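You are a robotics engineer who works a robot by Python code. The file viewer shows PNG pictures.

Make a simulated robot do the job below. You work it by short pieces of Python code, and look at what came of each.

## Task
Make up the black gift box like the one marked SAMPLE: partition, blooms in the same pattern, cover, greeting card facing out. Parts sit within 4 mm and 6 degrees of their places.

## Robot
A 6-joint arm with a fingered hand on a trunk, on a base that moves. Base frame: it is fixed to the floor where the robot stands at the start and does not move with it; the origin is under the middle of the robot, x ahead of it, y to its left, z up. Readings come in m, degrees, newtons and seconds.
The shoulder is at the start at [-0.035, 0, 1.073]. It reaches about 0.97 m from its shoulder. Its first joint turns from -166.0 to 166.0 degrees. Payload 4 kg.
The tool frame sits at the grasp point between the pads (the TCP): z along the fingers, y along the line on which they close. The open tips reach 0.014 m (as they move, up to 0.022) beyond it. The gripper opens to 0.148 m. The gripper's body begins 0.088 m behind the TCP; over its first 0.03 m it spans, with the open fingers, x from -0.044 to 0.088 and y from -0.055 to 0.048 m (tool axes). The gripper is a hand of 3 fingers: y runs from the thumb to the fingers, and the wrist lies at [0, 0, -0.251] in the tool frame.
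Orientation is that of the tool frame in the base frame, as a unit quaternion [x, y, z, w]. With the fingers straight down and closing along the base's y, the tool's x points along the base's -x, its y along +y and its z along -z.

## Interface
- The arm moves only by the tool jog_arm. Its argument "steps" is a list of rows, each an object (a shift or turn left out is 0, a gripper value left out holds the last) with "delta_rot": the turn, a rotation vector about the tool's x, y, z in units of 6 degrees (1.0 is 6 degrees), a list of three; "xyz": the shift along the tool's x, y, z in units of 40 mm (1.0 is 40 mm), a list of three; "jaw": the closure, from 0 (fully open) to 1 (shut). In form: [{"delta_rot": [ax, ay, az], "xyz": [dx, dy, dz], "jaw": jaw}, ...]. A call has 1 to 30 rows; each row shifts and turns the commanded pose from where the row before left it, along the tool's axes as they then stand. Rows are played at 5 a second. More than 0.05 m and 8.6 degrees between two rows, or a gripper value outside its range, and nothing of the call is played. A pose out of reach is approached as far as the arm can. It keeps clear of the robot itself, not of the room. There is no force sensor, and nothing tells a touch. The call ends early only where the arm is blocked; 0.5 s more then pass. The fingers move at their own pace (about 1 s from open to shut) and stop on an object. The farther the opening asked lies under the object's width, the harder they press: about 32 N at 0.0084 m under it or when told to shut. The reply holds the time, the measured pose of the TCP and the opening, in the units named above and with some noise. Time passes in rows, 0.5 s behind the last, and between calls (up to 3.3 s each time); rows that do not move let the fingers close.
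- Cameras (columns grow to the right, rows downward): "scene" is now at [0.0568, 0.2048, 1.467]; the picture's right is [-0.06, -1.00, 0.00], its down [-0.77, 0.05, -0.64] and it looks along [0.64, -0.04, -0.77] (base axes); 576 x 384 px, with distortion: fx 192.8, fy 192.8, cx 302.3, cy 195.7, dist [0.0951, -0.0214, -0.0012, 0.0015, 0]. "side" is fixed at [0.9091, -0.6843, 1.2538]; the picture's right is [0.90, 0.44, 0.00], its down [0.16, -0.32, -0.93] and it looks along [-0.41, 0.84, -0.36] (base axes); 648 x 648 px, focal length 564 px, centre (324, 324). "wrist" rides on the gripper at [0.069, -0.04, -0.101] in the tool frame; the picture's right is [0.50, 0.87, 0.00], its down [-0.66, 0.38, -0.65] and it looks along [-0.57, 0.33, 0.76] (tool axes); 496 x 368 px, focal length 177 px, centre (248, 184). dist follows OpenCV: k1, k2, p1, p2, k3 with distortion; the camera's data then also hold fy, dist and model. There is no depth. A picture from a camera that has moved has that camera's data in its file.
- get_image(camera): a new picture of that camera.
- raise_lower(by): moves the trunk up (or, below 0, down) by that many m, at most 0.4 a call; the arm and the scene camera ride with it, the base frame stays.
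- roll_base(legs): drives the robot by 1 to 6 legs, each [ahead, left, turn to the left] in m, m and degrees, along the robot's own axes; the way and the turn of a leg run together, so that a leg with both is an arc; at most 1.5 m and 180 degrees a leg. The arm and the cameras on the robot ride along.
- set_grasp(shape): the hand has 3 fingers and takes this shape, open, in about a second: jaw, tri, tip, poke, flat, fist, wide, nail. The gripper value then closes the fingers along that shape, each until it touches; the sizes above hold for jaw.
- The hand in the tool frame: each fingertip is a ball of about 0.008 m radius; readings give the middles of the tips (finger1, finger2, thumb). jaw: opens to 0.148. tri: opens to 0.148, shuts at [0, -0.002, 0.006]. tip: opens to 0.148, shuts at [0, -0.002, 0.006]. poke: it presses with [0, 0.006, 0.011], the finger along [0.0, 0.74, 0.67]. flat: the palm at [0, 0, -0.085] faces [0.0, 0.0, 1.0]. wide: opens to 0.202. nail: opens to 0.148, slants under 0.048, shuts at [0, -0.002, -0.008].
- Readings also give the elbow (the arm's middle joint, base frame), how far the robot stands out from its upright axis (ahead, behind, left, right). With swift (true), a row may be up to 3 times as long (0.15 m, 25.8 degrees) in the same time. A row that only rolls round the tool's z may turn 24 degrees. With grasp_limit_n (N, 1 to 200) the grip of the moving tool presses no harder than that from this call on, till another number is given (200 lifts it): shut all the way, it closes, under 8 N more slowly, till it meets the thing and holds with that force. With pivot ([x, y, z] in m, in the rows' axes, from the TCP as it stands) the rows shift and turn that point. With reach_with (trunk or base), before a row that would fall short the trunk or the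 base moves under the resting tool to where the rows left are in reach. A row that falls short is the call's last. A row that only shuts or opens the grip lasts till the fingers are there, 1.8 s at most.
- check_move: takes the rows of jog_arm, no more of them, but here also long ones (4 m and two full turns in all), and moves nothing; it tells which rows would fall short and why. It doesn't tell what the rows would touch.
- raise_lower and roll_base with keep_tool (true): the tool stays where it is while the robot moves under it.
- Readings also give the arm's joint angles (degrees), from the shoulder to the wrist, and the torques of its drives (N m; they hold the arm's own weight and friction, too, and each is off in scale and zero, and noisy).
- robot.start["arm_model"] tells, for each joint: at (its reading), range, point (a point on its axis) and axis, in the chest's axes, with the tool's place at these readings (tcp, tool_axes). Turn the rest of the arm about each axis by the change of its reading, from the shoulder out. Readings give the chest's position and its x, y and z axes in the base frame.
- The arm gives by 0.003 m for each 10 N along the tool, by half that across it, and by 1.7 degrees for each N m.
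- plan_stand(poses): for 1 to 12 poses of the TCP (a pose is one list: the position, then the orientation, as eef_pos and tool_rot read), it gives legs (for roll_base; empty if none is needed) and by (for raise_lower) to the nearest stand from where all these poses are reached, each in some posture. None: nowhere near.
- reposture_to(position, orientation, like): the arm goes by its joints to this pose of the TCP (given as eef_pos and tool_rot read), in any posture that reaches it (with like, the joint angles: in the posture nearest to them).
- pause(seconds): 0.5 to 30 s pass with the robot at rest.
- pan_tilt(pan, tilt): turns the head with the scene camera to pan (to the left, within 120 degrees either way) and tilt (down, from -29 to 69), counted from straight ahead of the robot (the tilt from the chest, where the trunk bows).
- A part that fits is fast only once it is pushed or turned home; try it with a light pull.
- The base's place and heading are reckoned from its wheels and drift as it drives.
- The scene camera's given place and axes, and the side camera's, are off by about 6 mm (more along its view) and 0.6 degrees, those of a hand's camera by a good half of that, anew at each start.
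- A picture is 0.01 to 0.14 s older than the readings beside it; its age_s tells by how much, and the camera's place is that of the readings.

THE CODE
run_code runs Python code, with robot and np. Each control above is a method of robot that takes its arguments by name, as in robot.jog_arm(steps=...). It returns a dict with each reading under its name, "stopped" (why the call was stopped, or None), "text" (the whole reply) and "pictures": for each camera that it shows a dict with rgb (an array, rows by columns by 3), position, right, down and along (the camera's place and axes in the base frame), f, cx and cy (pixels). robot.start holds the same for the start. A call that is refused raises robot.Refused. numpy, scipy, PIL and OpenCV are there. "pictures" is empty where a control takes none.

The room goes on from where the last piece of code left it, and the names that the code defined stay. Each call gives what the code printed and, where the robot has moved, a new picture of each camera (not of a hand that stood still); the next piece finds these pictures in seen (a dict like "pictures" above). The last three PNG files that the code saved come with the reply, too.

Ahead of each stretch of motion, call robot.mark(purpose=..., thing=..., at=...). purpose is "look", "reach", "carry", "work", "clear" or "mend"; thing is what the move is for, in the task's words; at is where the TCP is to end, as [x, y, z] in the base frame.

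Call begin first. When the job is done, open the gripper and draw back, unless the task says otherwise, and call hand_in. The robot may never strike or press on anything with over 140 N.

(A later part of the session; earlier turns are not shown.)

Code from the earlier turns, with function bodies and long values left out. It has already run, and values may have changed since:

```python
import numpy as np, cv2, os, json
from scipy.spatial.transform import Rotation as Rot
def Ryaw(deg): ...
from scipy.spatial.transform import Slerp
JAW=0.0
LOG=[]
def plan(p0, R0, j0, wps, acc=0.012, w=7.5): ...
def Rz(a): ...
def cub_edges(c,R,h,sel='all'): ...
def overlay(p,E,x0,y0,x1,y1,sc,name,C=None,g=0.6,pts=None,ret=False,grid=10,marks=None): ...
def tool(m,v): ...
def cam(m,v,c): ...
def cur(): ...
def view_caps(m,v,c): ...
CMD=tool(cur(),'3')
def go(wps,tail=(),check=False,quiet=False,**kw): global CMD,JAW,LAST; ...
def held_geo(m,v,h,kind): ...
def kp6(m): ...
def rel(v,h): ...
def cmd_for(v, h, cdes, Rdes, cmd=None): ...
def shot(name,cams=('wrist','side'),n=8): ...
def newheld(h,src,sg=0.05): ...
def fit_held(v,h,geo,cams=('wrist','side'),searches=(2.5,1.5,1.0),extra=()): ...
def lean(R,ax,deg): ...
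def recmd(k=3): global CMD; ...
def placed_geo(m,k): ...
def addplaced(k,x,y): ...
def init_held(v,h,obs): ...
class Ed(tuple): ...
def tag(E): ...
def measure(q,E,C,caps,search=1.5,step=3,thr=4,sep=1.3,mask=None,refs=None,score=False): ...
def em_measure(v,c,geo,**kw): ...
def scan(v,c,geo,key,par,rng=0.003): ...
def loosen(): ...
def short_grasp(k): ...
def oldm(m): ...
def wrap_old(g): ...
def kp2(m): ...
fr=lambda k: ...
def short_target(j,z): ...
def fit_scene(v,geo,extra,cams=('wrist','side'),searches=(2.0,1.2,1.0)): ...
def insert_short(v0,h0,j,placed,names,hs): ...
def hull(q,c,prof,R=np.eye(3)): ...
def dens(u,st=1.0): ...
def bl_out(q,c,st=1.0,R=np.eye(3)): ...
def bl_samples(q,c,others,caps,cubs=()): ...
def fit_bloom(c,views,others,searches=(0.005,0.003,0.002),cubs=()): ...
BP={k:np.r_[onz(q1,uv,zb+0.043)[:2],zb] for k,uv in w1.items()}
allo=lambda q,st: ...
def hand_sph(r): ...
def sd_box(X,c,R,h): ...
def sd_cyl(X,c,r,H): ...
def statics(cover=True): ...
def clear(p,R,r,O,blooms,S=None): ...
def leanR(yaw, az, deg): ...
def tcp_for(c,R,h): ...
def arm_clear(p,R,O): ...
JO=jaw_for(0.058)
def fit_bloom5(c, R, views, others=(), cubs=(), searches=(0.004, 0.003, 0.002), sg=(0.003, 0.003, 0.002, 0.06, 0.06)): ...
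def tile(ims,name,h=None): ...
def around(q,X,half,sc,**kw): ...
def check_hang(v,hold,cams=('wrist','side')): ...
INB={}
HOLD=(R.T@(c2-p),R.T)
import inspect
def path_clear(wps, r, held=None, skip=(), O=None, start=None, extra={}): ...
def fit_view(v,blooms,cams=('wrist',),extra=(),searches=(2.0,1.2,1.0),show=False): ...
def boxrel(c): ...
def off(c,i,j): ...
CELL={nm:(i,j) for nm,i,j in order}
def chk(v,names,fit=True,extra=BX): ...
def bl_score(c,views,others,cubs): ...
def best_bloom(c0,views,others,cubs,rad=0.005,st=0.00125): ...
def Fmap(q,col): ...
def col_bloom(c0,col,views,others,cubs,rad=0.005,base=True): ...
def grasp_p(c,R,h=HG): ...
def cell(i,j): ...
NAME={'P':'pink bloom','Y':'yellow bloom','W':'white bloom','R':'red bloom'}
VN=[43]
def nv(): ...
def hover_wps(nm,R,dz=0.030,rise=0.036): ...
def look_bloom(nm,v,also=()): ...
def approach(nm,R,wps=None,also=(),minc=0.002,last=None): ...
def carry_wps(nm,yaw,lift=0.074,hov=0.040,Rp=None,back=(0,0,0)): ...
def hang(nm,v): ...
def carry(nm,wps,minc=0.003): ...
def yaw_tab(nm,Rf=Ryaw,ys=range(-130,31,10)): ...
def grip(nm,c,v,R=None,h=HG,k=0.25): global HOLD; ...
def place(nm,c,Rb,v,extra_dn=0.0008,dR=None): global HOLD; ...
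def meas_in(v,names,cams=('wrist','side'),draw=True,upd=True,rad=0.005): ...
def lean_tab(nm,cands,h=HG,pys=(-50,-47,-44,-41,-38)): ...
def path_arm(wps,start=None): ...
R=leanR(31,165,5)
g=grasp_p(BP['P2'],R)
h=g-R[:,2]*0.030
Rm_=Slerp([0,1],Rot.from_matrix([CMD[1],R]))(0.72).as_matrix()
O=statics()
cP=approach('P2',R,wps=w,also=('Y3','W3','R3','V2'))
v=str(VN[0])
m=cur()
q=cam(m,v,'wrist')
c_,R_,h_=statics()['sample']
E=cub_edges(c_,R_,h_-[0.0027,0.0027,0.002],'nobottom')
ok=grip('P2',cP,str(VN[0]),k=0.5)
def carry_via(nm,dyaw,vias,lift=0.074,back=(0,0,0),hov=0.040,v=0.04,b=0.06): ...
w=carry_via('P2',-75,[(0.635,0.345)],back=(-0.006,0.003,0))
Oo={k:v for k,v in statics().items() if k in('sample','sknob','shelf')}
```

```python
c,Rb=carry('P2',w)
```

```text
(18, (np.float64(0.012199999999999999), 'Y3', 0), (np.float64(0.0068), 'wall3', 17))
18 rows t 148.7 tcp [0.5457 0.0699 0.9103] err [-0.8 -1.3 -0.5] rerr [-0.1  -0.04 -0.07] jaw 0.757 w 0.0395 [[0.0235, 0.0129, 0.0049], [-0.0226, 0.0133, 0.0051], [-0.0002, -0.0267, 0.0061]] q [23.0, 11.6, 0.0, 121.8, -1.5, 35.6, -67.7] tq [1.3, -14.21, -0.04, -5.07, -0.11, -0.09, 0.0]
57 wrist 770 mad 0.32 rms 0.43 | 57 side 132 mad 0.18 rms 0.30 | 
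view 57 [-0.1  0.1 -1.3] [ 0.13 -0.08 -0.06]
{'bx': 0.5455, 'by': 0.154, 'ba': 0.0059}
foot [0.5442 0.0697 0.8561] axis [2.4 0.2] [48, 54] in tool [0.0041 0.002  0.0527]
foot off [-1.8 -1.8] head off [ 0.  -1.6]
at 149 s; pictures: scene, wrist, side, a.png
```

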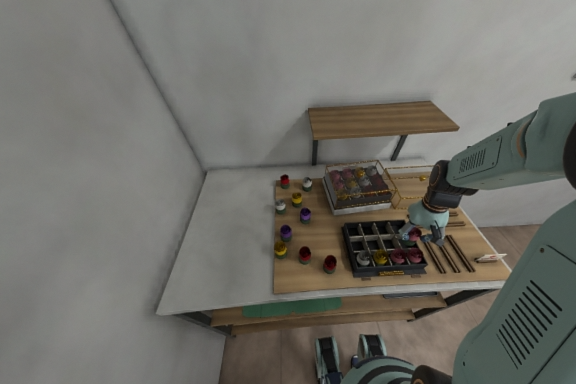

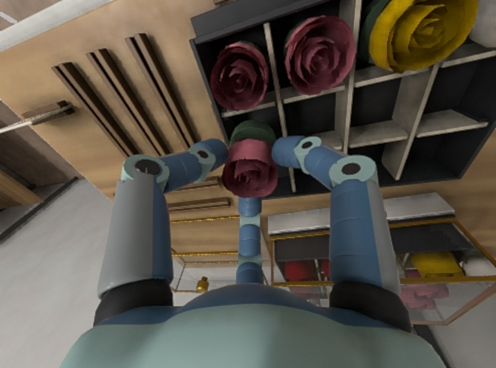

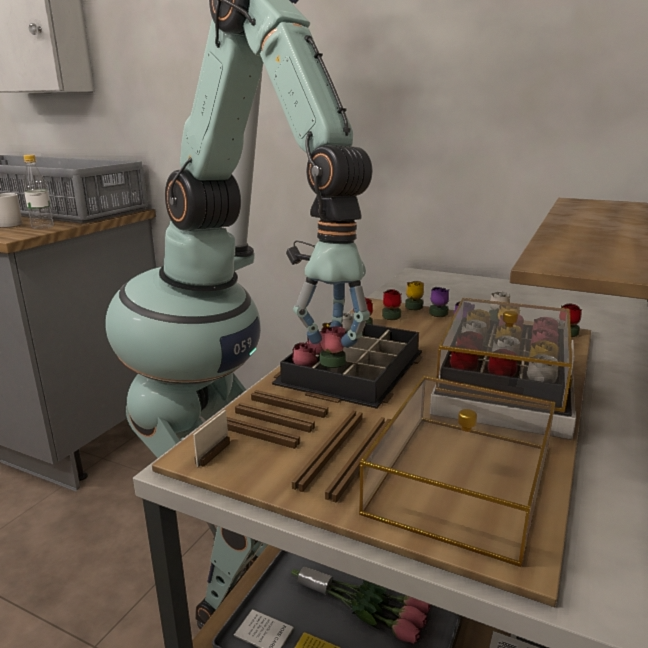

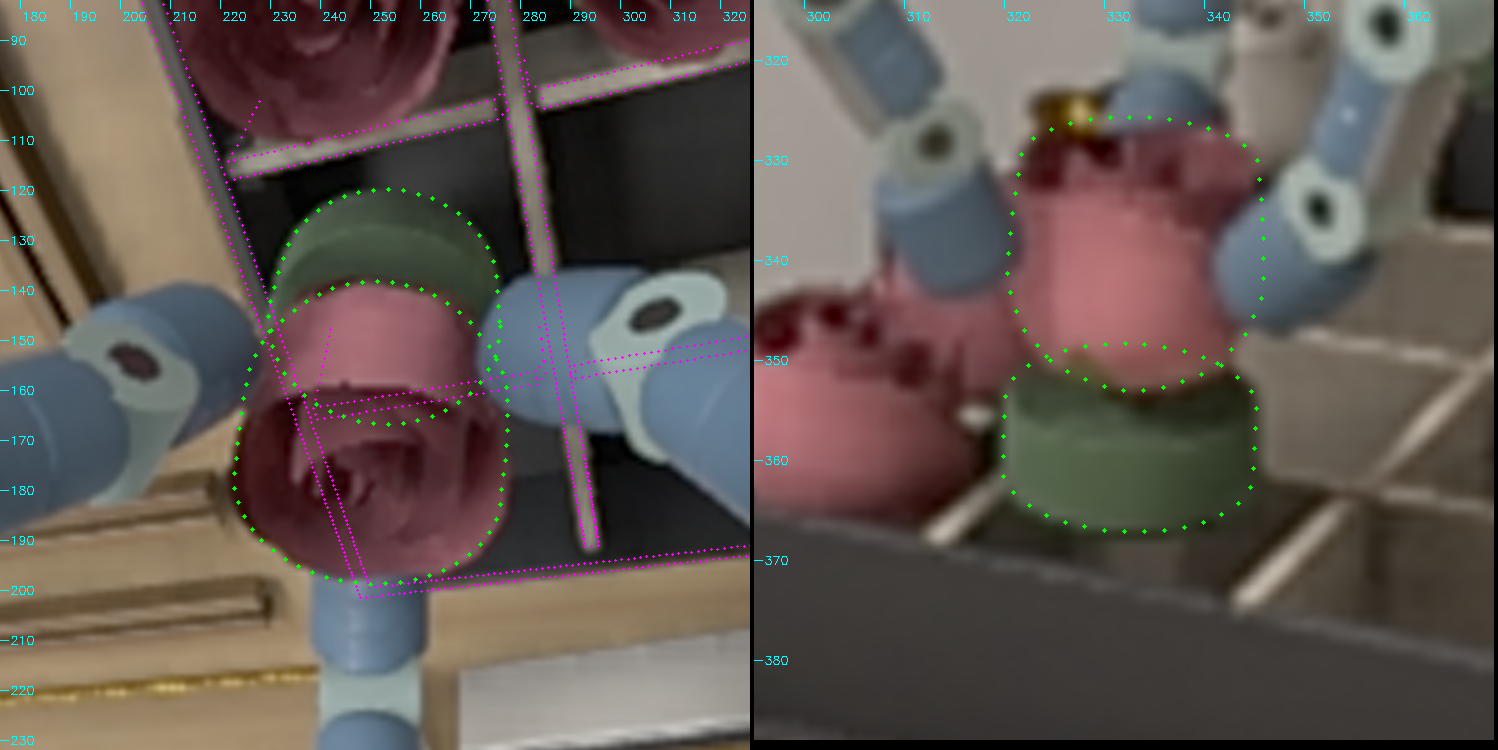

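```python
def place(nm,c,Rb,v,extra_dn=0.0005,ktilt=0.6,minc=0.0012):
    global HOLD
    i,j=CELL[nm];m=cur();pm_,Rm=tool(m,v);err=LOG[-1][1]-CMD[0]
    mid=np.r_[(c+Rb[:,2]*0.006)[:2],c[2]];HOLD=(Rm.T@(mid-pm_),HOLD[1])
    ax=np.cross(Rb[:,2],[0,0,1]);dR=Rot.from_rotvec(ax*ktilt).as_matrix() if np.linalg.norm(ax)>0.025 else np.eye(3)
    Rt=dR@Rm;pt=cell(i,j)-Rt@HOLD[0]      # true pose wanted
    O={k:o for k,o in statics().items() if k!='shelf'}
    cw=min(clear(pt,Rt,r,O,{})[0] for r in(0.027,0.032,0.037));cb=clear(pt,Rt,0.037,{},INB);up=max(-extra_dn,minc-cw)
    print('tips to walls',round(cw*1e3,1),'to blooms',round(cb[0]*1e3,1),cb[1],'up',round(up*1e3,1))
    if cb[0]<0.002 or up>0.003: raise RuntimeError('tight')
    R=dR@CMD[1];p=CMD[0]+(pt-pm_)+[0,0,up]+0.45*np.r_[err[:2],0]
    robot.mark(purpose='carry',thing=NAME[nm[0]],at=p.tolist())
    go([dict(p=p,R=R,v=0.011)],grasp_limit_n=2)
    v2=nv();shot(v2,cams=('wrist',));p2,R2=tool(cur(),v2);f=p2+R2@HOLD[0]
    fit_view(v2,list(INB.values())+[f]);p2,R2=tool(cur(),v2);f=p2+R2@HOLD[0];o=off(f,i,j);dz=f[2]-0.8158-max(up,0);print('foot off',o,'dz',round(dz*1e3,1))
    if np.linalg.norm(o)>4.5 or dz>0.004: raise RuntimeError('look first')
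    w=[]
    if np.linalg.norm(o)>1.9 or dz>0.0013:
        d=cell(i,j)-f;d[:2]*=0.8;d[2]=min(-dz,0);w=[dict(p=CMD[0]+d,v=0.005)];print('trim',d)
    else: robot.mark(purpose='clear',thing=NAME[nm[0]],at=CMD[0].tolist())
    go(w,tail=[JO]);INB[nm]=cell(i,j);chk(nv(),[nm])
    return np.linalg.norm(off(INB[nm],i,j))
e=place('P2',c,Rb,str(VN[0]));print(e)
t=yaw_tab('Y3')
```

```text
tips to walls 1.2 to blooms 8.6 P3 up -0.0
5 rows t 150.1 tcp [0.5455 0.071  0.8699] err [-0.9 -1.3 -0.6] rerr [ 0.02  0.06 -0.13] jaw 0.757 w 0.0392 [[0.0241, 0.0152, 0.005], [-0.0242, 0.0144, 0.0051], [-0.0002, -0.0267, 0.0061]] q [22.9, 16.0, 0.0, 124.0, -0.4, 27.9, -68.3] tq [1.37, -14.1, -0.03, -3.95, 0.05, -0.02, -0.05]
view 58 [0.7 0.6 0.1] [-0.11  0.24 -0.19]
foot off [-0.  -0.1] dz 1.3
trim [ 0.      0.0001 -0.0013]
2 rows t 151.4 tcp [0.5456 0.0712 0.868 ] err [-0.9 -1.2 -1.2] rerr [-0.02  0.   -0.16] jaw 0.608 w 0.0586 [[0.0333, 0.0191, 0.0065], [-0.0316, 0.0181, 0.0047], [-0.0003, -0.0374, 0.0058]] q [22.9, 16.1, 0.0, 124.2, -0.4, 27.6, -68.3] tq [1.07, -14.48, -0.22, -4.58, -0.01, -0.05, 0.05]
59 wrist 649 mad 0.23 rms 0.36 | 59 side 101 mad 0.24 rms 0.32 | 
view 59 [0.3 0.2 0.3] [-0.21  0.08 -0.17]
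{'bx': 0.5458, 'by': 0.1535, 'ba': 0.0088} tcp [0.5458 0.0715 0.8682]
59 P2 colour [ 0.  -1.2] 0.39 edge [ 0.9 -0.5] 64 0.24
1.0295630140987
[(-130, 13.9, 'W2'), (-120, 20.4, 'W2'), (-110, 27.5, 'W2'), (-100, 23.7, 'V2'), (-90, 18.8, 'V2'), (-80, 15.9, 'V2'), (-70, 14.6, 'W2'), (-60, 7.2, 'W2'), (-50, 1.5, 'W2'), (-40, -1.4, 'W2'), (-30, -1.1, 'W2'), (-20, 2.3, 'W2'), (-10, 8.3, 'W2'), (0, 15.8, 'W2'), (10, 24.0, 'W2'), (20, 21.5, 'V2'), (30, 15.2, 'V2')]
at 151 s; pictures: scene, wrist, side, a.png
```

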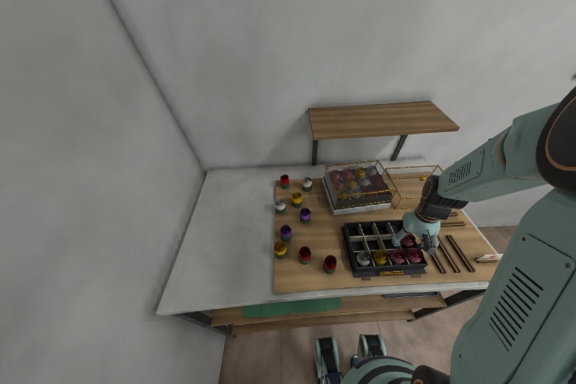

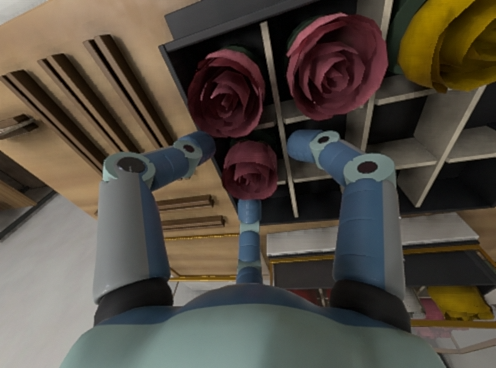

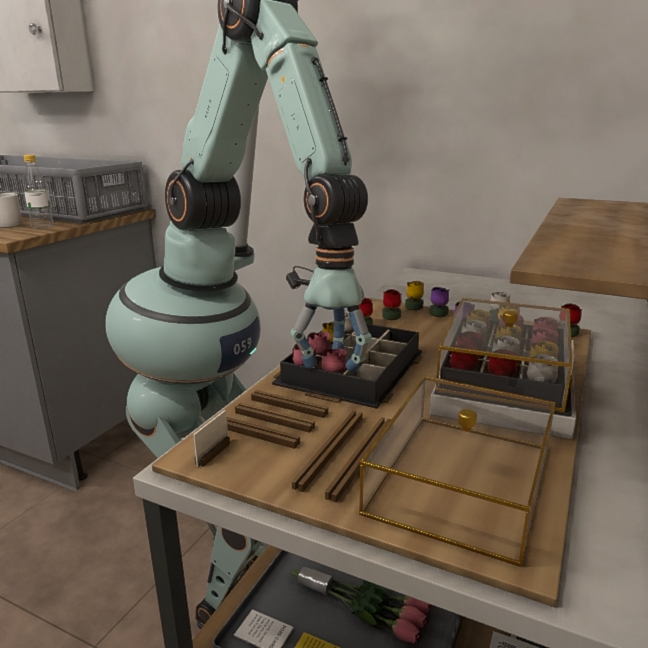

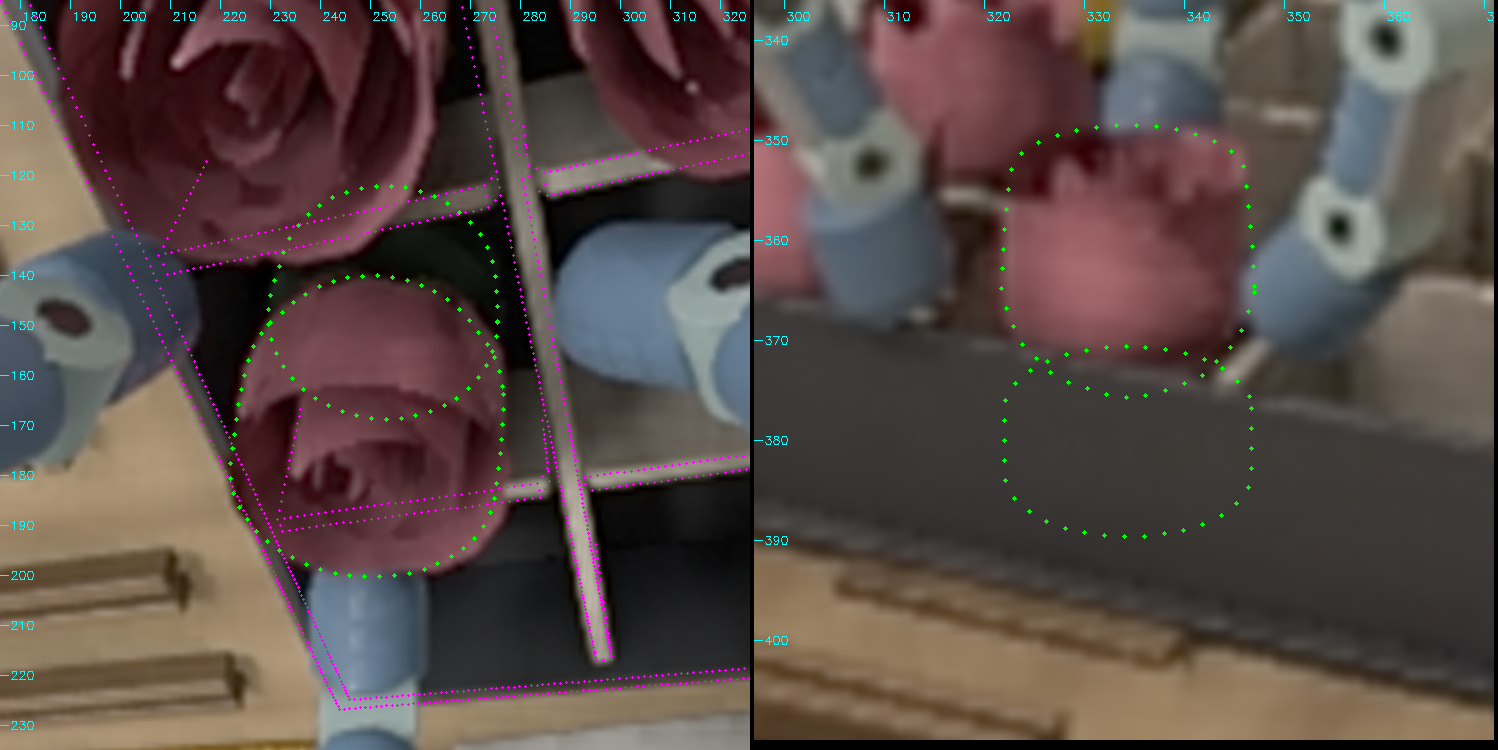

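```python
def hover_via(nm,R,vias,dz=0.030,rise=0.038,b=0.07,top=0.018):
    g=grasp_p(BP[nm],R);h=g-R[:,2]*dz;a=CMD[0]+[0,0,rise];e=h+[0,0,top]
    P=[a]+[np.r_[x,max(a[2],e[2])] if len(x)==2 else np.array(x) for x in vias]+[e];L=np.r_[0,np.cumsum(np.linalg.norm(np.diff(P,axis=0),axis=1))];sl=Slerp([0,1],Rot.from_matrix([CMD[1],R]))
    return [dict(p=a,v=0.02,b=0.011)]+[dict(p=P[i],R=sl(L[i]/L[-1]).as_matrix(),v=0.045,b=b if i<len(P)-1 else 0.012) for i in range(1,len(P))]+[dict(p=h,v=0.02)]
def far_clear(w,r,held=None,skip=()):
    Oo={k:v for k,v in statics().items() if k in('sample','sknob','shelf')}
    return path_clear(w,r,held=held,O=Oo,skip=(*skip,*INB,*BP[:0]) if False else (*skip,*INB,*[k for k in BP if k!='V2']))
R=Ryaw(-76);w=hover_via('Y3',R,[(0.632,0.335)]);fc=far_clear(w,0.037);print(fc,path_arm(w),path_clear(w,0.037,O={'sample':statics()['sample']}))
if fc[1][0]>0.012: cP=approach('Y3',R,wps=w,also=('W2','W3','R3','V2'),minc=-0.001)
```

```text
(16, (np.float64(0.0068), 'sample', 9), (9, None, None)) (38.0, 1.4006487877247027e-09) (16, (np.float64(0.0053), 'P2', 1), (9, None, None))
at 151 s; pictures: none, as the robot has not moved
```

```python
w=hover_via('Y3',R,[(0.612,0.35)]);fc=far_clear(w,0.037);print(fc,path_arm(w),path_clear(w,0.037,O={'sample':statics()['sample']}))
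if fc[1][0]>0.012: cP=approach('Y3',R,wps=w,also=('W2','W3','R3','V2'),minc=-0.001)
```

```text
(16, (np.float64(0.026600000000000002), 'sample', 9), (9, None, None)) (38.0, 2.089222650197014e-09) (16, (np.float64(0.0053), 'P2', 1), (9, None, None))
(16, (np.float64(0.0029), 'wall3', 0), (9, None, None))
16 rows t 155.1 tcp [0.7622 0.437  0.8948] err [-1.4 -0.3 -0.5] rerr [ 0.   -0.03 -0.02] jaw 0.608 w 0.0583 [[0.0317, 0.0185, 0.0056], [-0.0316, 0.0181, 0.0047], [-0.0003, -0.0374, 0.0058]] q [-18.7, 39.9, 0.0, 71.5, -3.6, 59.4, 6.0] tq [-0.7, -21.76, 0.15, -6.2, 0.05, -0.06, 0.03]
W2 [0.7339 0.5084 0.8103] [ 0.9 -0.3  0. ] 47 0.35
W3 [0.8506 0.3878 0.8103] [ 0.1 -0.1  0. ] 47 0.19
Traceback (most recent call last):
  File "code81", line 23, in approach
    go(w);v=nv();shot(v);return look_bloom(nm,v,also)
                                ~~~~~~~~~~^^^^^^^^^^^
  File "code81", line 14, in look_bloom
    c,n,e=fit_bloom(BP[k],vs[:1],oth,searches=(0.004,0.002,0.0015));print(k,c,np.round((c-BP[k])*1e3,1),n,round(e,2))
          ~~~~~~~~~^^^^^^^^^^^^^^^^^^^^^^^^^^^^^^^^^^^^^^^^^^^^^^^^
  File "code51", line 34, in fit_bloom
    so=least_squares(f,c[:2]*1e3,loss='cauchy');c[:2]=so.x*1e-3
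  File "code51", line 33, in f
    def f(x): return np.concatenate([((proj(q,np.r_[x*1e-3,c[2]]+dX)-U)*N).sum(1)*w for q,dX,U,N,w in G])
                     ~~~~~~~~~~~~~~^^^^^^^^^^^^^^^^^^^^^^^^^^^^^^^^^^^^^^^^^^^^^^^^^^^^^^^^^^^^^^^^^^^^^^
ValueError: need at least one array to concatenate
at 155 s; pictures: scene, wrist, side
```

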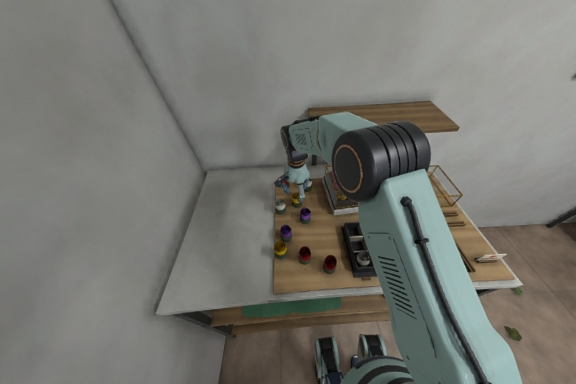

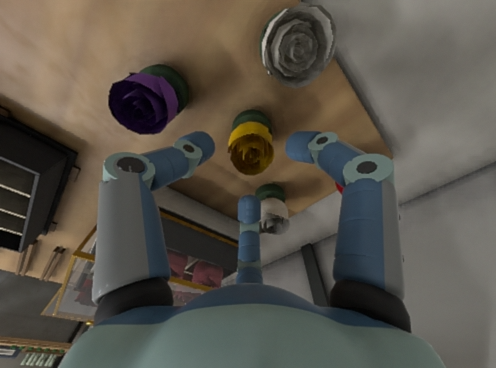

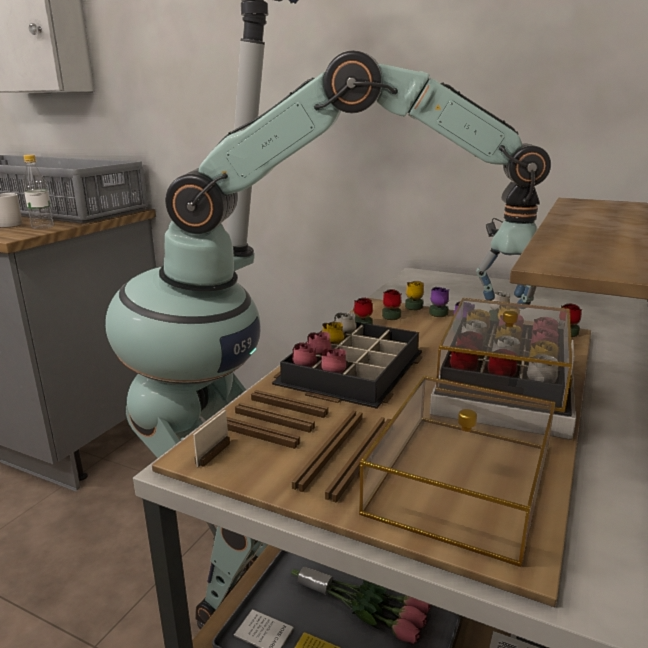

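```python
cP=look_bloom('Y3',str(VN[0]),('V2',))
print(arm_clear(grasp_p(cP,CMD[1]),CMD[1],statics())[0])
if np.linalg.norm(cP-BP['Y3'])<0.003 and grip('Y3',cP,str(VN[0]),k=0.5):
    w=carry_via('Y3',76-45,[(0.622,0.35)]);fc=far_clear(w,0.027,HOLD,('Y3',));print(fc,path_arm(w))
    if min(fc[1][0],fc[2][0])>0.012: c,Rb=carry('Y3',w)
```

```text
V2 [0.6795 0.4101 0.8103] [-0.1  0.5  0. ] 56 0.2
Y3 [0.7632 0.4387 0.8103] [-0.1 -0.   0. ] 55 0.21
0.03460354896874498
5 rows t 157.3 tcp [0.764  0.4364 0.8658] err [-0.3 -1.   0.3] rerr [ 0.05 -0.07 -0.03] jaw 0.757 w 0.0388 [[0.0244, 0.0141, 0.0062], [-0.0238, 0.0149, 0.0063], [0.0001, -0.0265, 0.0063]] q [-18.5, 42.3, 0.0, 72.1, -3.6, 56.3, 5.9] tq [-0.51, -22.8, -0.05, -6.76, 0.1, 0.02, 0.0]
foot in tool [ 0.0023 -0.0003  0.0555] radii [0.0282, 0.0281, 0.0265]
(17, (np.float64(0.022), 'V2', 0), (np.float64(0.018), 'V2', 5)) (34.5, 7.491102818491237e-10)
(17, (np.float64(0.0216), 'W2', 0), (np.float64(0.0088), 'L1', 16))
17 rows t 161.2 tcp [0.5477 0.1235 0.9102] err [ 0.3 -1.4 -1.2] rerr [-0.05 -0.09 -0.1 ] jaw 0.757 w 0.0397 [[0.0228, 0.0139, 0.0045], [-0.0234, 0.0134, 0.0055], [-0.0004, -0.0258, 0.0041]] q [18.5, 10.2, 0.0, 123.4, 5.1, 37.2, -67.6] tq [0.86, -13.65, -0.18, -4.93, 0.05, -0.05, 0.06]
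61 wrist 750 mad 0.29 rms 0.42 | 61 side 126 mad 0.19 rms 0.31 | 
view 61 [ 0.1  0.1 -0.1] [ 0.14  0.05 -0.07]
{'bx': 0.5455, 'by': 0.1539, 'ba': 0.0061}
foot [0.5472 0.1243 0.8565] axis [1.4 0.1] [52, 45] in tool [ 0.0008 -0.      0.0535]
foot off [ 1.6 -2.2] head off [ 2.6 -2.1]
at 161 s; pictures: scene, wrist, side, a.png
```

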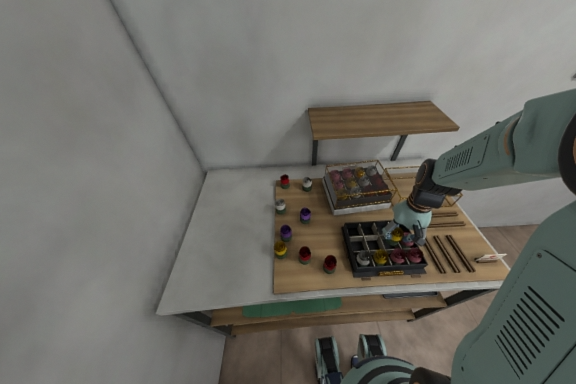

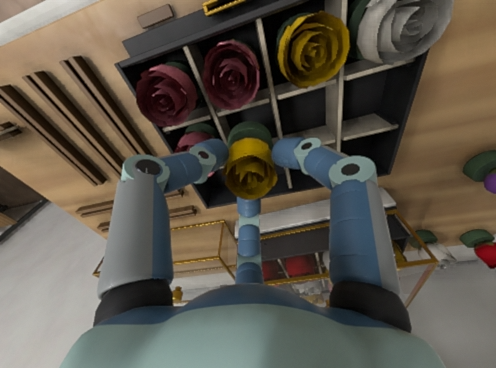

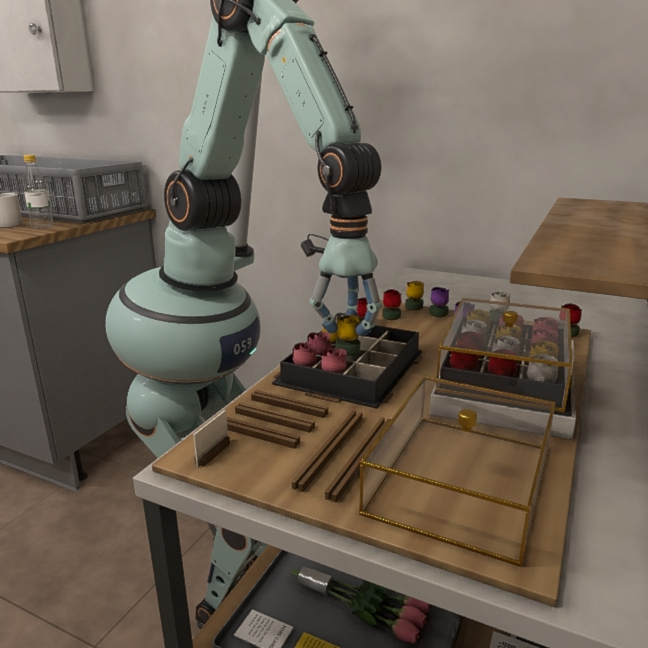

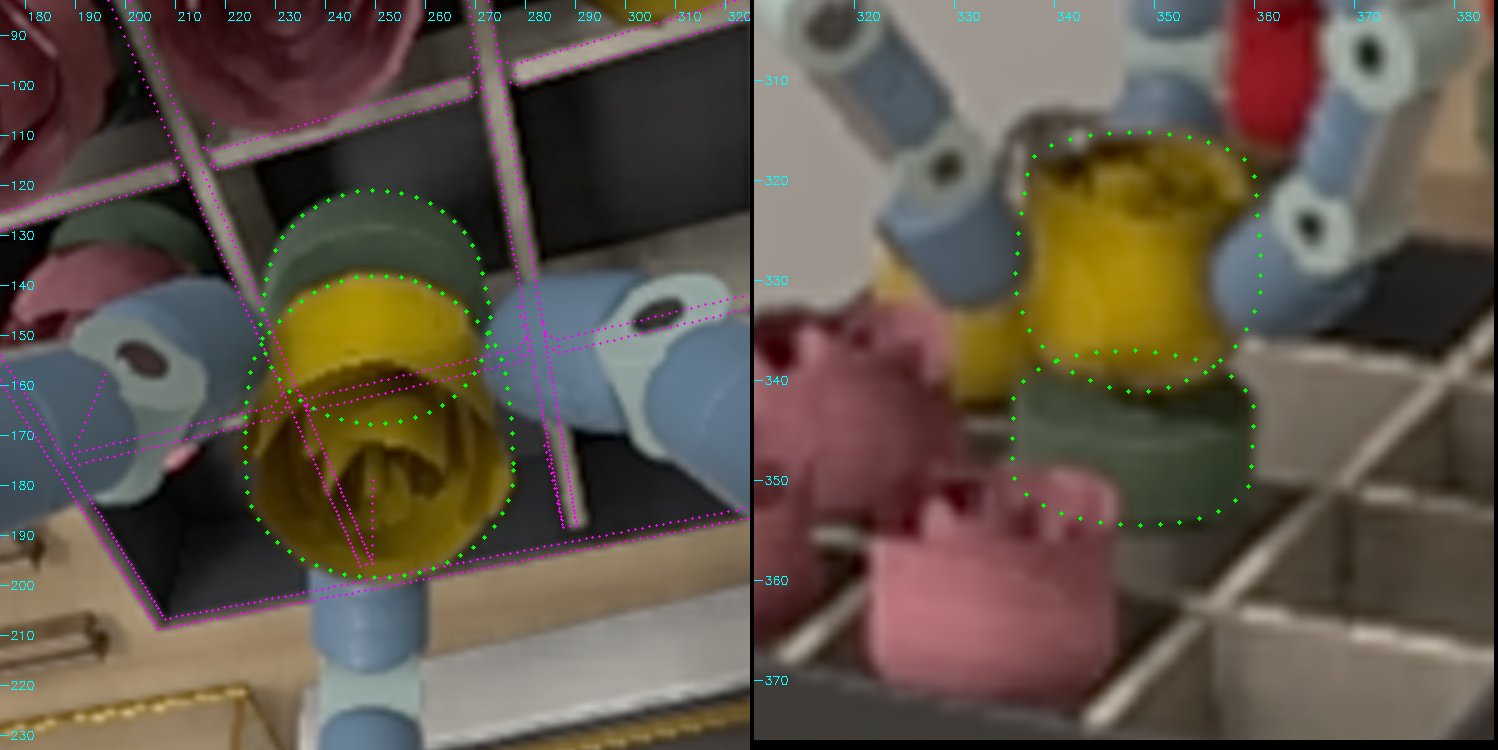

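```python
e=place('Y3',c,Rb,str(VN[0]));print(e)
t=yaw_tab('W2')
```

```text
tips to walls 4.6 to blooms 4.0 P3 up -0.5
5 rows t 162.5 tcp [0.5451 0.1262 0.87  ] err [-0.7 -0.2 -0.1] rerr [-0.01 -0.09 -0.17] jaw 0.757 w 0.0383 [[0.0238, 0.014, 0.0056], [-0.0243, 0.0139, 0.0061], [-0.0009, -0.0256, 0.0063]] q [17.9, 14.9, 0.0, 125.4, 5.9, 30.5, -67.9] tq [0.87, -14.02, -0.07, -3.86, -0.03, -0.03, -0.04]
view 62 [ 0.3  0.4 -0.2] [ 0.1  -0.03 -0.07]
foot off [-0.6  0.9] dz 0.4
1 rows t 163.6 tcp [0.545  0.1261 0.8697] err [-0.8 -0.3 -0.4] rerr [-0.01 -0.09 -0.16] jaw 0.608 w 0.0573 [[0.0324, 0.0179, 0.0058], [-0.0316, 0.0183, 0.006], [0.0005, -0.037, 0.0059]] q [17.9, 14.9, 0.0, 125.4, 5.9, 30.5, -67.9] tq [1.1, -13.95, 0.51, -4.25, 0.11, -0.05, -0.04]
63 wrist 726 mad 0.24 rms 0.41 | 63 side 101 mad 0.21 rms 0.31 | 
view 63 [ 0.3  0.2 -0.3] [ 0.11 -0.04 -0.09]
{'bx': 0.5456, 'by': 0.1537, 'ba': 0.0058} tcp [0.5453 0.1263 0.8694]
63 Y3 colour [ 0.2 -0.3] 0.42 edge [-0.   0.4] 67 0.27
0.4
[(-130, 34.1, 'V2'), (-120, 39.9, 'V2'), (-110, 47.4, 'V2'), (-100, 52.6, 'V1'), (-90, 49.2, 'V1'), (-80, 48.4, 'V1'), (-70, 50.1, 'V1'), (-60, 46.0, 'V2'), (-50, 40.5, 'V2'), (-40, 36.9, 'V2'), (-30, 35.5, 'V2'), (-20, 36.8, 'V2'), (-10, 40.4, 'V2'), (0, 45.9, 'V2'), (10, 52.8, 'V2'), (20, 51.6, 'V1'), (30, 47.7, 'V1')]
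at 164 s; pictures: scene, wrist, side, a.png
```

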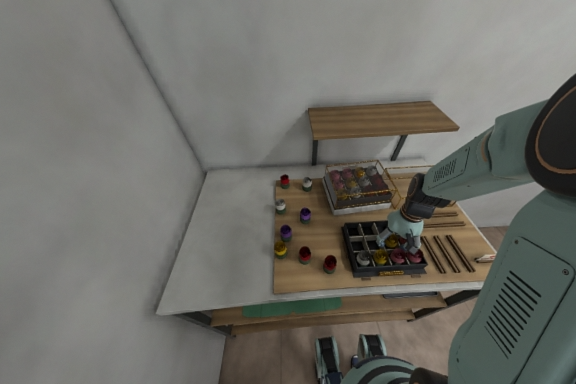

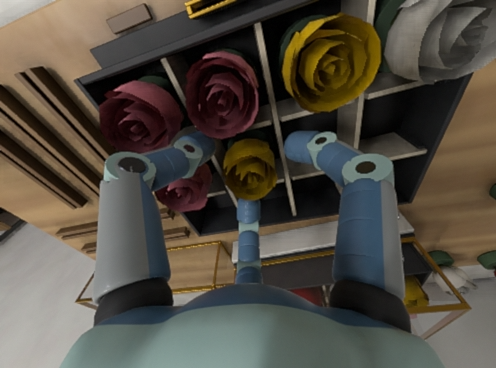

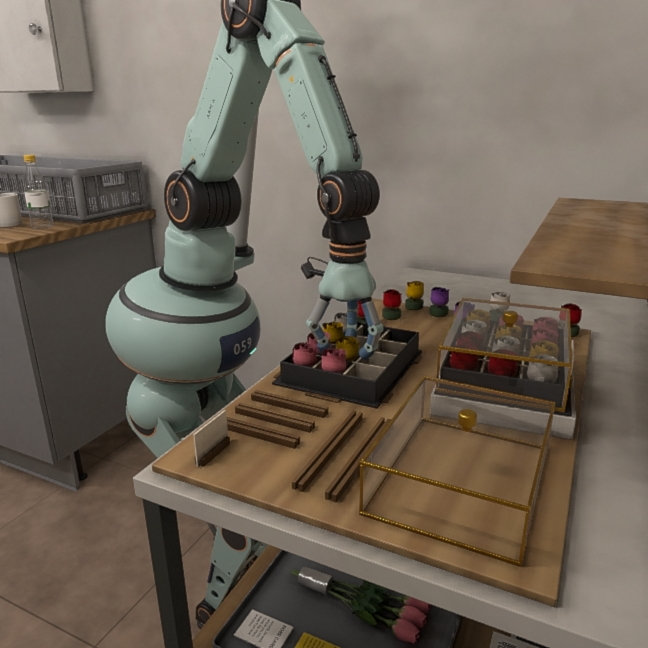

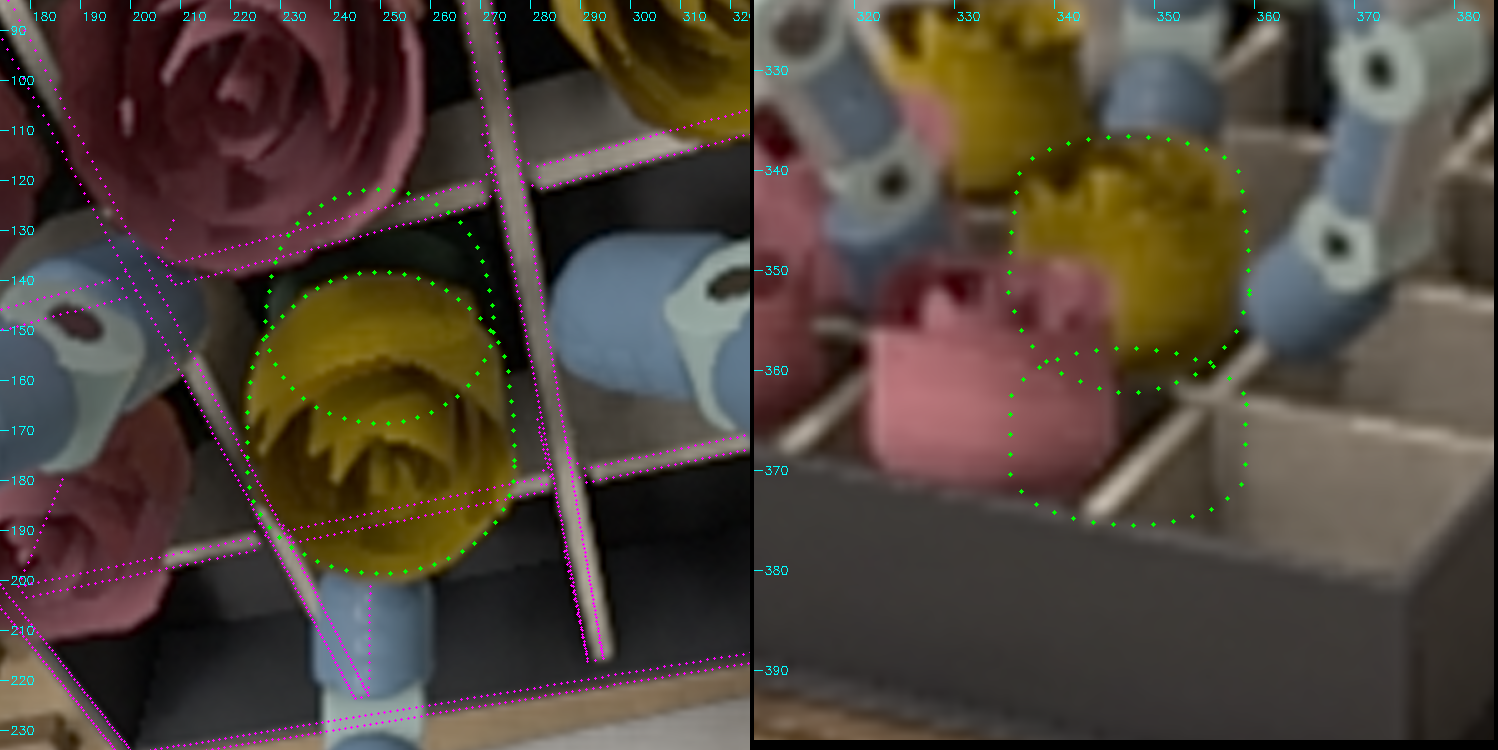

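```python
def look_bloom(nm,v,also=()):
    m=cur();vs=[(cam(m,v,cn),view_caps(m,v,cn)) for cn in('wrist','side')]
    for k in [*also,nm]:
        oth=[b for kk,b in {**INB,**BP}.items() if kk!=k]
        try: c,n,e=fit_bloom(BP[k],vs[:1],oth,searches=(0.004,0.002,0.0015));print(k,c,np.round((c-BP[k])*1e3,1),n,round(e,2))
        except ValueError: print(k,'hidden');c=None
        if k==nm: cn_=c
    pts=lambda q,s:np.concatenate([bl_out(q,cn_,s)]+[bl_out(q,BP[k],s) for k in also])
    tile([around(vs[0][0],cn_+[0,0,.03],85,4.5,pts=pts(vs[0][0],3)),around(vs[1][0],cn_+[0,0,.03],38,10,pts=bl_out(vs[1][0],cn_,2))],'a.png')
    return cn_
R=Ryaw(-45)
for via in ([],[(0.618,0.33)],[(0.605,0.34)]):
    w=hover_via('W2',R,via,b=0.12);fc=far_clear(w,0.037);print(via,fc)
    if fc[1][0]>0.018: break
cP=approach('W2',R,wps=w,also=('R3','V1','V2'))
```

```text
[] (15, (np.float64(0.0025), 'sample', 7), (9, None, None))
[(0.618, 0.33)] (15, (np.float64(0.020300000000000002), 'sample', 7), (9, None, None))
(15, (np.float64(0.0047), 'P3', 0), (9, None, None))
15 rows t 166.9 tcp [0.7325 0.5071 0.8938] err [-1.5 -0.6 -1.4] rerr [-0.04 -0.04 -0.16] jaw 0.608 w 0.0573 [[0.0324, 0.0179, 0.0058], [-0.0316, 0.0183, 0.006], [0.0005, -0.037, 0.0059]] q [-25.9, 40.0, 0.0, 72.3, -5.0, 59.0, -17.0] tq [-0.7, -21.66, 0.55, -6.65, 0.17, -0.01, 0.0]
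R3 [0.8742 0.4886 0.8103] [-0.4  0.4  0. ] 26 0.32
V1 hidden
V2 [0.6794 0.4107 0.8103] [-0.2  1.   0. ] 55 0.22
W2 [0.7327 0.5088 0.8103] [-0.3  0.2  0. ] 59 0.2
at 167 s; pictures: scene, wrist, side, a.png
```

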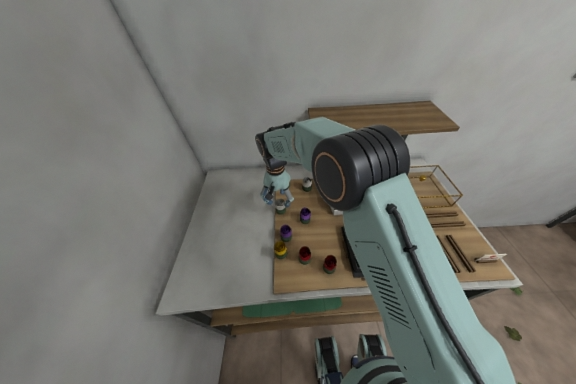

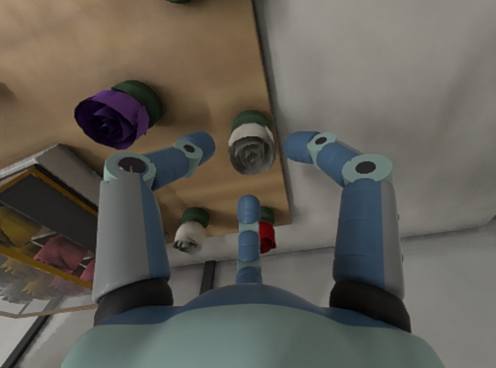

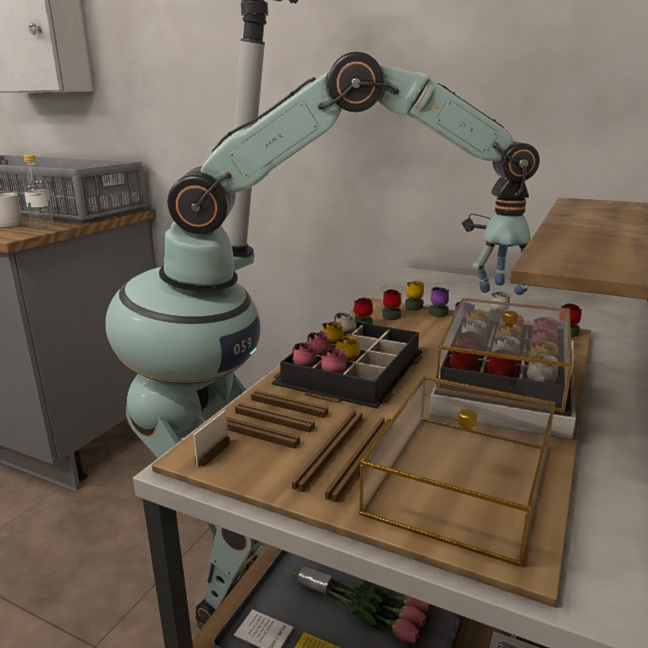

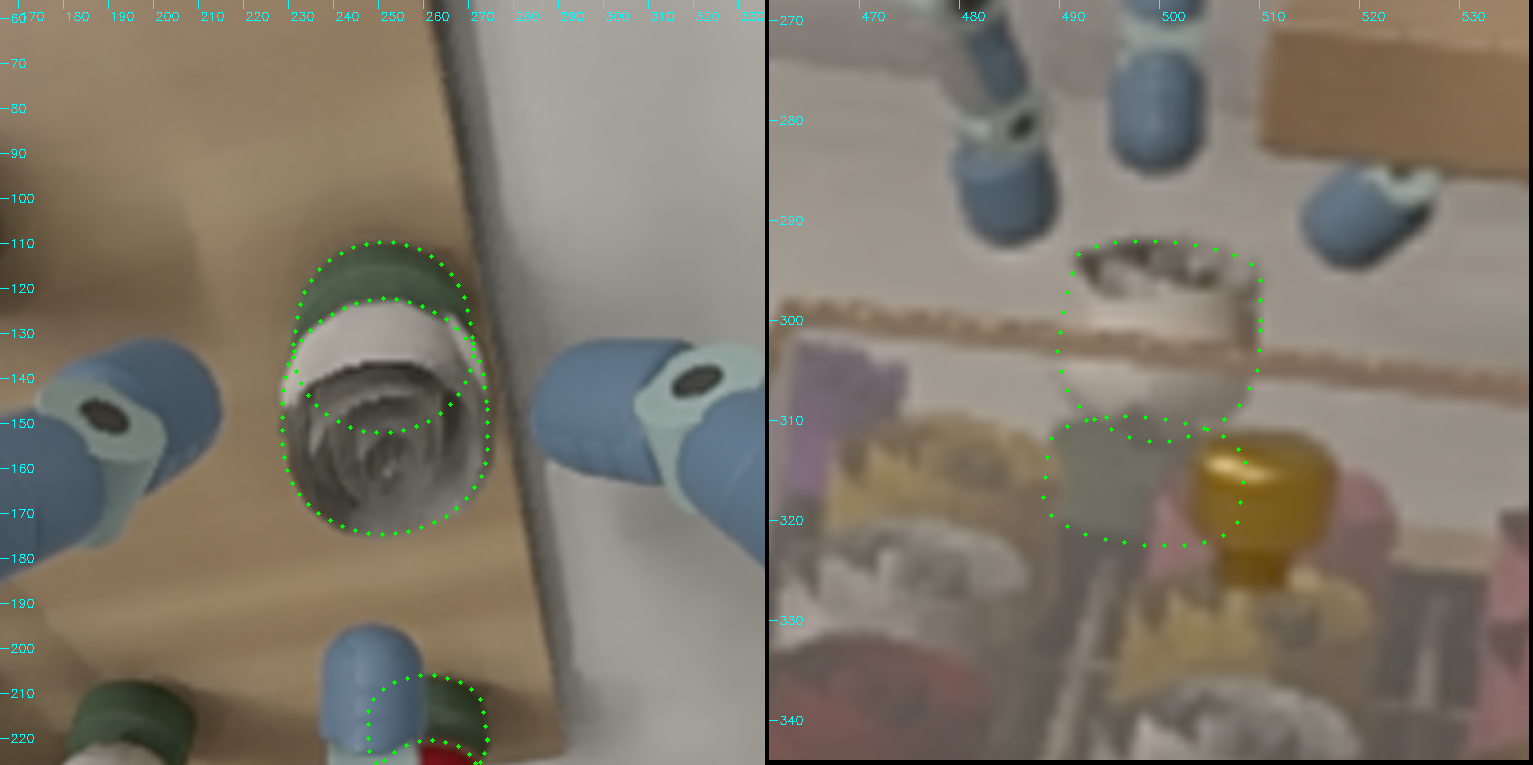

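```python
if grip('W2',cP,str(VN[0]),k=0.4):
    w=carry_via('W2',0,[]);fc=far_clear(w,0.027,HOLD,('W2',));print(fc,path_arm(w))
    if min(fc[1][0],fc[2][0])>0.012: c,Rb=carry('W2',w)
```

```text
5 rows t 169.2 tcp [0.7347 0.508  0.8654] err [ 0.4 -0.1 -0.4] rerr [ 0.   -0.09 -0.18] jaw 0.757 w 0.0389 [[0.0241, 0.0136, 0.0053], [-0.0226, 0.0136, 0.0041], [-0.0007, -0.0267, 0.0058]] q [-25.7, 42.6, 0.0, 72.6, -5.1, 56.1, -16.9] tq [-1.4, -22.63, 0.01, -6.69, 0.06, 0.05, 0.0]
foot in tool [ 0.0021 -0.0009  0.0552] radii [0.0277, 0.0264, 0.0267]
(17, (np.float64(0.0327), 'sample', 9), (np.float64(0.018), 'V2', 6)) (108.6, 2.859936032818811e-09)
(17, (np.float64(0.0272), 'Y3', 16), (np.float64(0.0086), 'L1', 16))
17 rows t 173.0 tcp [0.5454 0.1804 0.9085] err [-1.6  0.1 -2.5] rerr [ 0.01 -0.1  -0.16] jaw 0.757 w 0.0377 [[0.0241, 0.0136, 0.0053], [-0.0231, 0.014, 0.0056], [0.0002, -0.0262, 0.0061]] q [10.1, 8.2, 0.0, 126.5, 2.9, 35.6, -57.5] tq [0.43, -13.36, -0.15, -4.81, -0.07, -0.03, 0.05]
65 wrist 694 mad 0.25 rms 0.40 | 65 side 120 mad 0.25 rms 0.36 | 
view 65 [-0.1  0.2  0.6] [-0.01  0.09 -0.05]
{'bx': 0.5455, 'by': 0.154, 'ba': 0.0058}
foot [0.5445 0.1813 0.8548] axis [1.5 1. ] [50, 45] in tool [ 0.001  -0.0001  0.0543]
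foot off [-0.8 -0.2] head off [0.4 0.5]
at 173 s; pictures: scene, wrist, side, a.png
```

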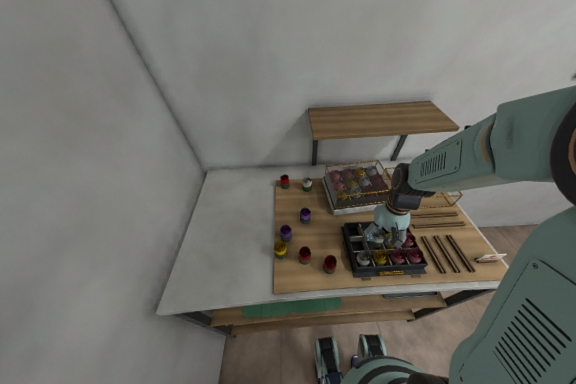

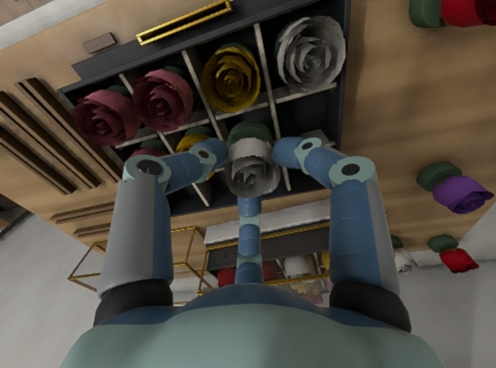

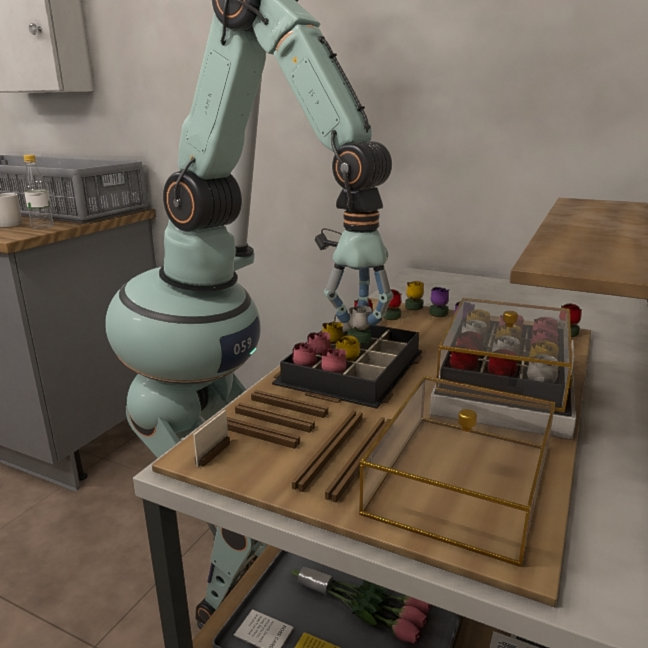

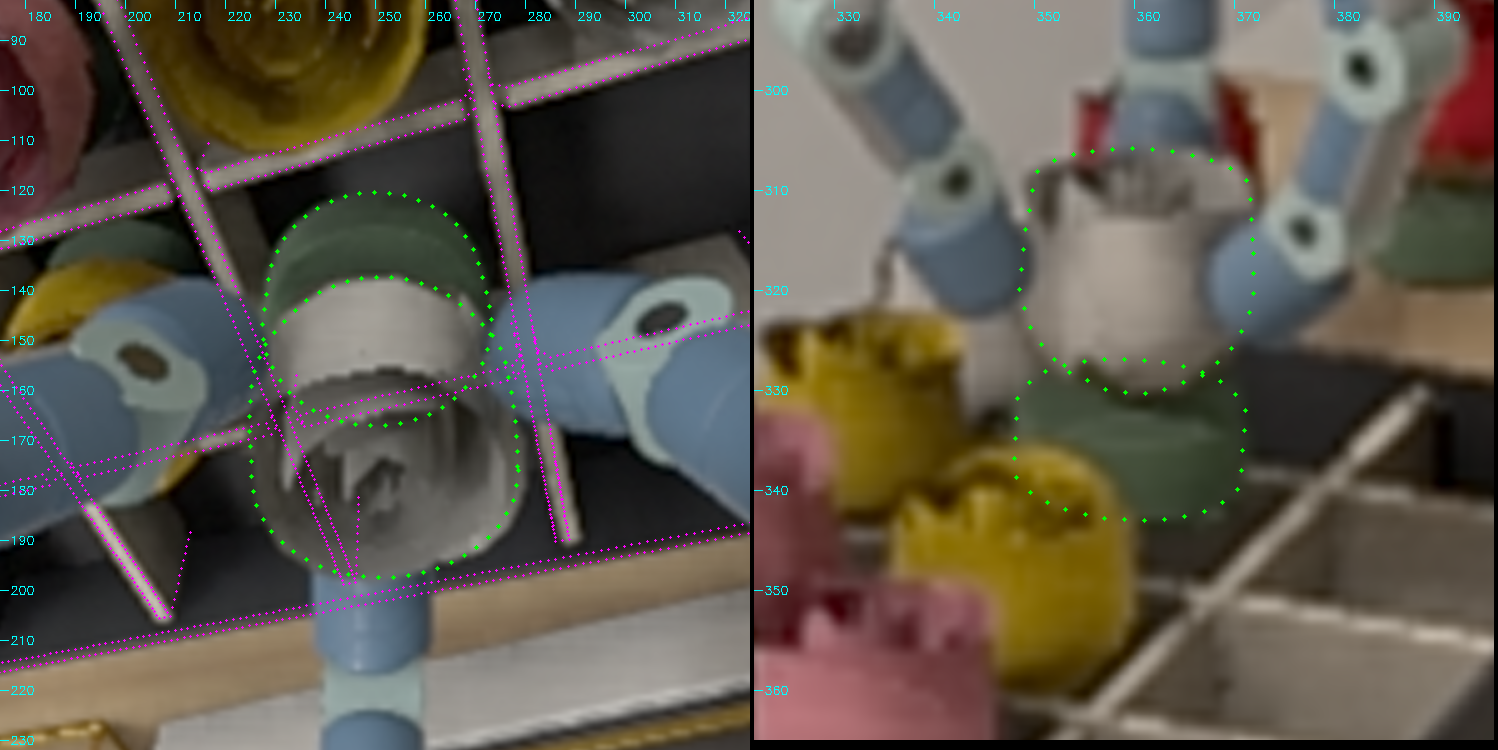

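```python
src=inspect.getsource(place).replace("0.45*np.r_[err[:2],0]","np.r_[0.45*err[:2],0.75*(err[2]+0.0005)]").replace(">0.025",">0.04")
PLSRC=src;exec(src)
e=place('W2',c,Rb,str(VN[0]));print(e)
t=yaw_tab('R1')
```

```text
tips to walls 5.4 to blooms 5.8 P1 up -0.5
5 rows t 174.4 tcp [0.5459 0.1785 0.87  ] err [-1.  -1.9  0. ] rerr [ 0.08 -0.07 -0.11] jaw 0.757 w 0.0387 [[0.0241, 0.0136, 0.0053], [-0.0243, 0.0134, 0.006], [0.0004, -0.0268, 0.0054]] q [10.2, 13.4, 0.0, 127.5, 3.5, 29.5, -58.2] tq [0.59, -13.46, 0.46, -3.84, 0.1, -0.07, -0.06]
view 66 [0.2 0.4 0.2] [ 0.2  -0.08 -0.08]
foot off [ 0.3 -1.5] dz 0.1
1 rows t 175.5 tcp [0.5466 0.1787 0.8694] err [-0.2 -1.8 -0.7] rerr [ 0.05 -0.1  -0.16] jaw 0.608 w 0.0582 [[0.0319, 0.019, 0.0056], [-0.0323, 0.0177, 0.0061], [0.0002, -0.0373, 0.0059]] q [10.2, 13.5, 0.0, 127.6, 3.5, 29.3, -58.2] tq [0.9, -13.75, -0.19, -4.67, 0.06, 0.05, 0.01]
67 wrist 646 mad 0.24 rms 0.38 | 67 side 101 mad 0.19 rms 0.30 | 
view 67 [-0.3  0.4  0.1] [-0.26  0.18 -0.06]
{'bx': 0.5456, 'by': 0.1538, 'ba': 0.005} tcp [0.5463 0.1791 0.8695]
67 W2 colour [-0.2  0.2] 0 edge [ 1.2 -1.6] 61 0.31
2.0
[(-130, 26.1, 'wall2'), (-120, 25.1, 'R2'), (-110, 17.8, 'R2'), (-100, 11.9, 'R2'), (-90, 8.4, 'R2'), (-80, 7.9, 'R2'), (-70, 10.5, 'R2'), (-60, 15.7, 'R2'), (-50, 22.6, 'R2'), (-40, 30.5, 'R2'), (-30, 37.8, 'wall2'), (-20, 35.2, 'wall2'), (-10, 32.7, 'R2'), (0, 24.2, 'R2'), (10, 16.4, 'R2'), (20, 10.0, 'R2'), (30, 6.2, 'R2')]
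at 176 s; pictures: scene, wrist, side, a.png
```

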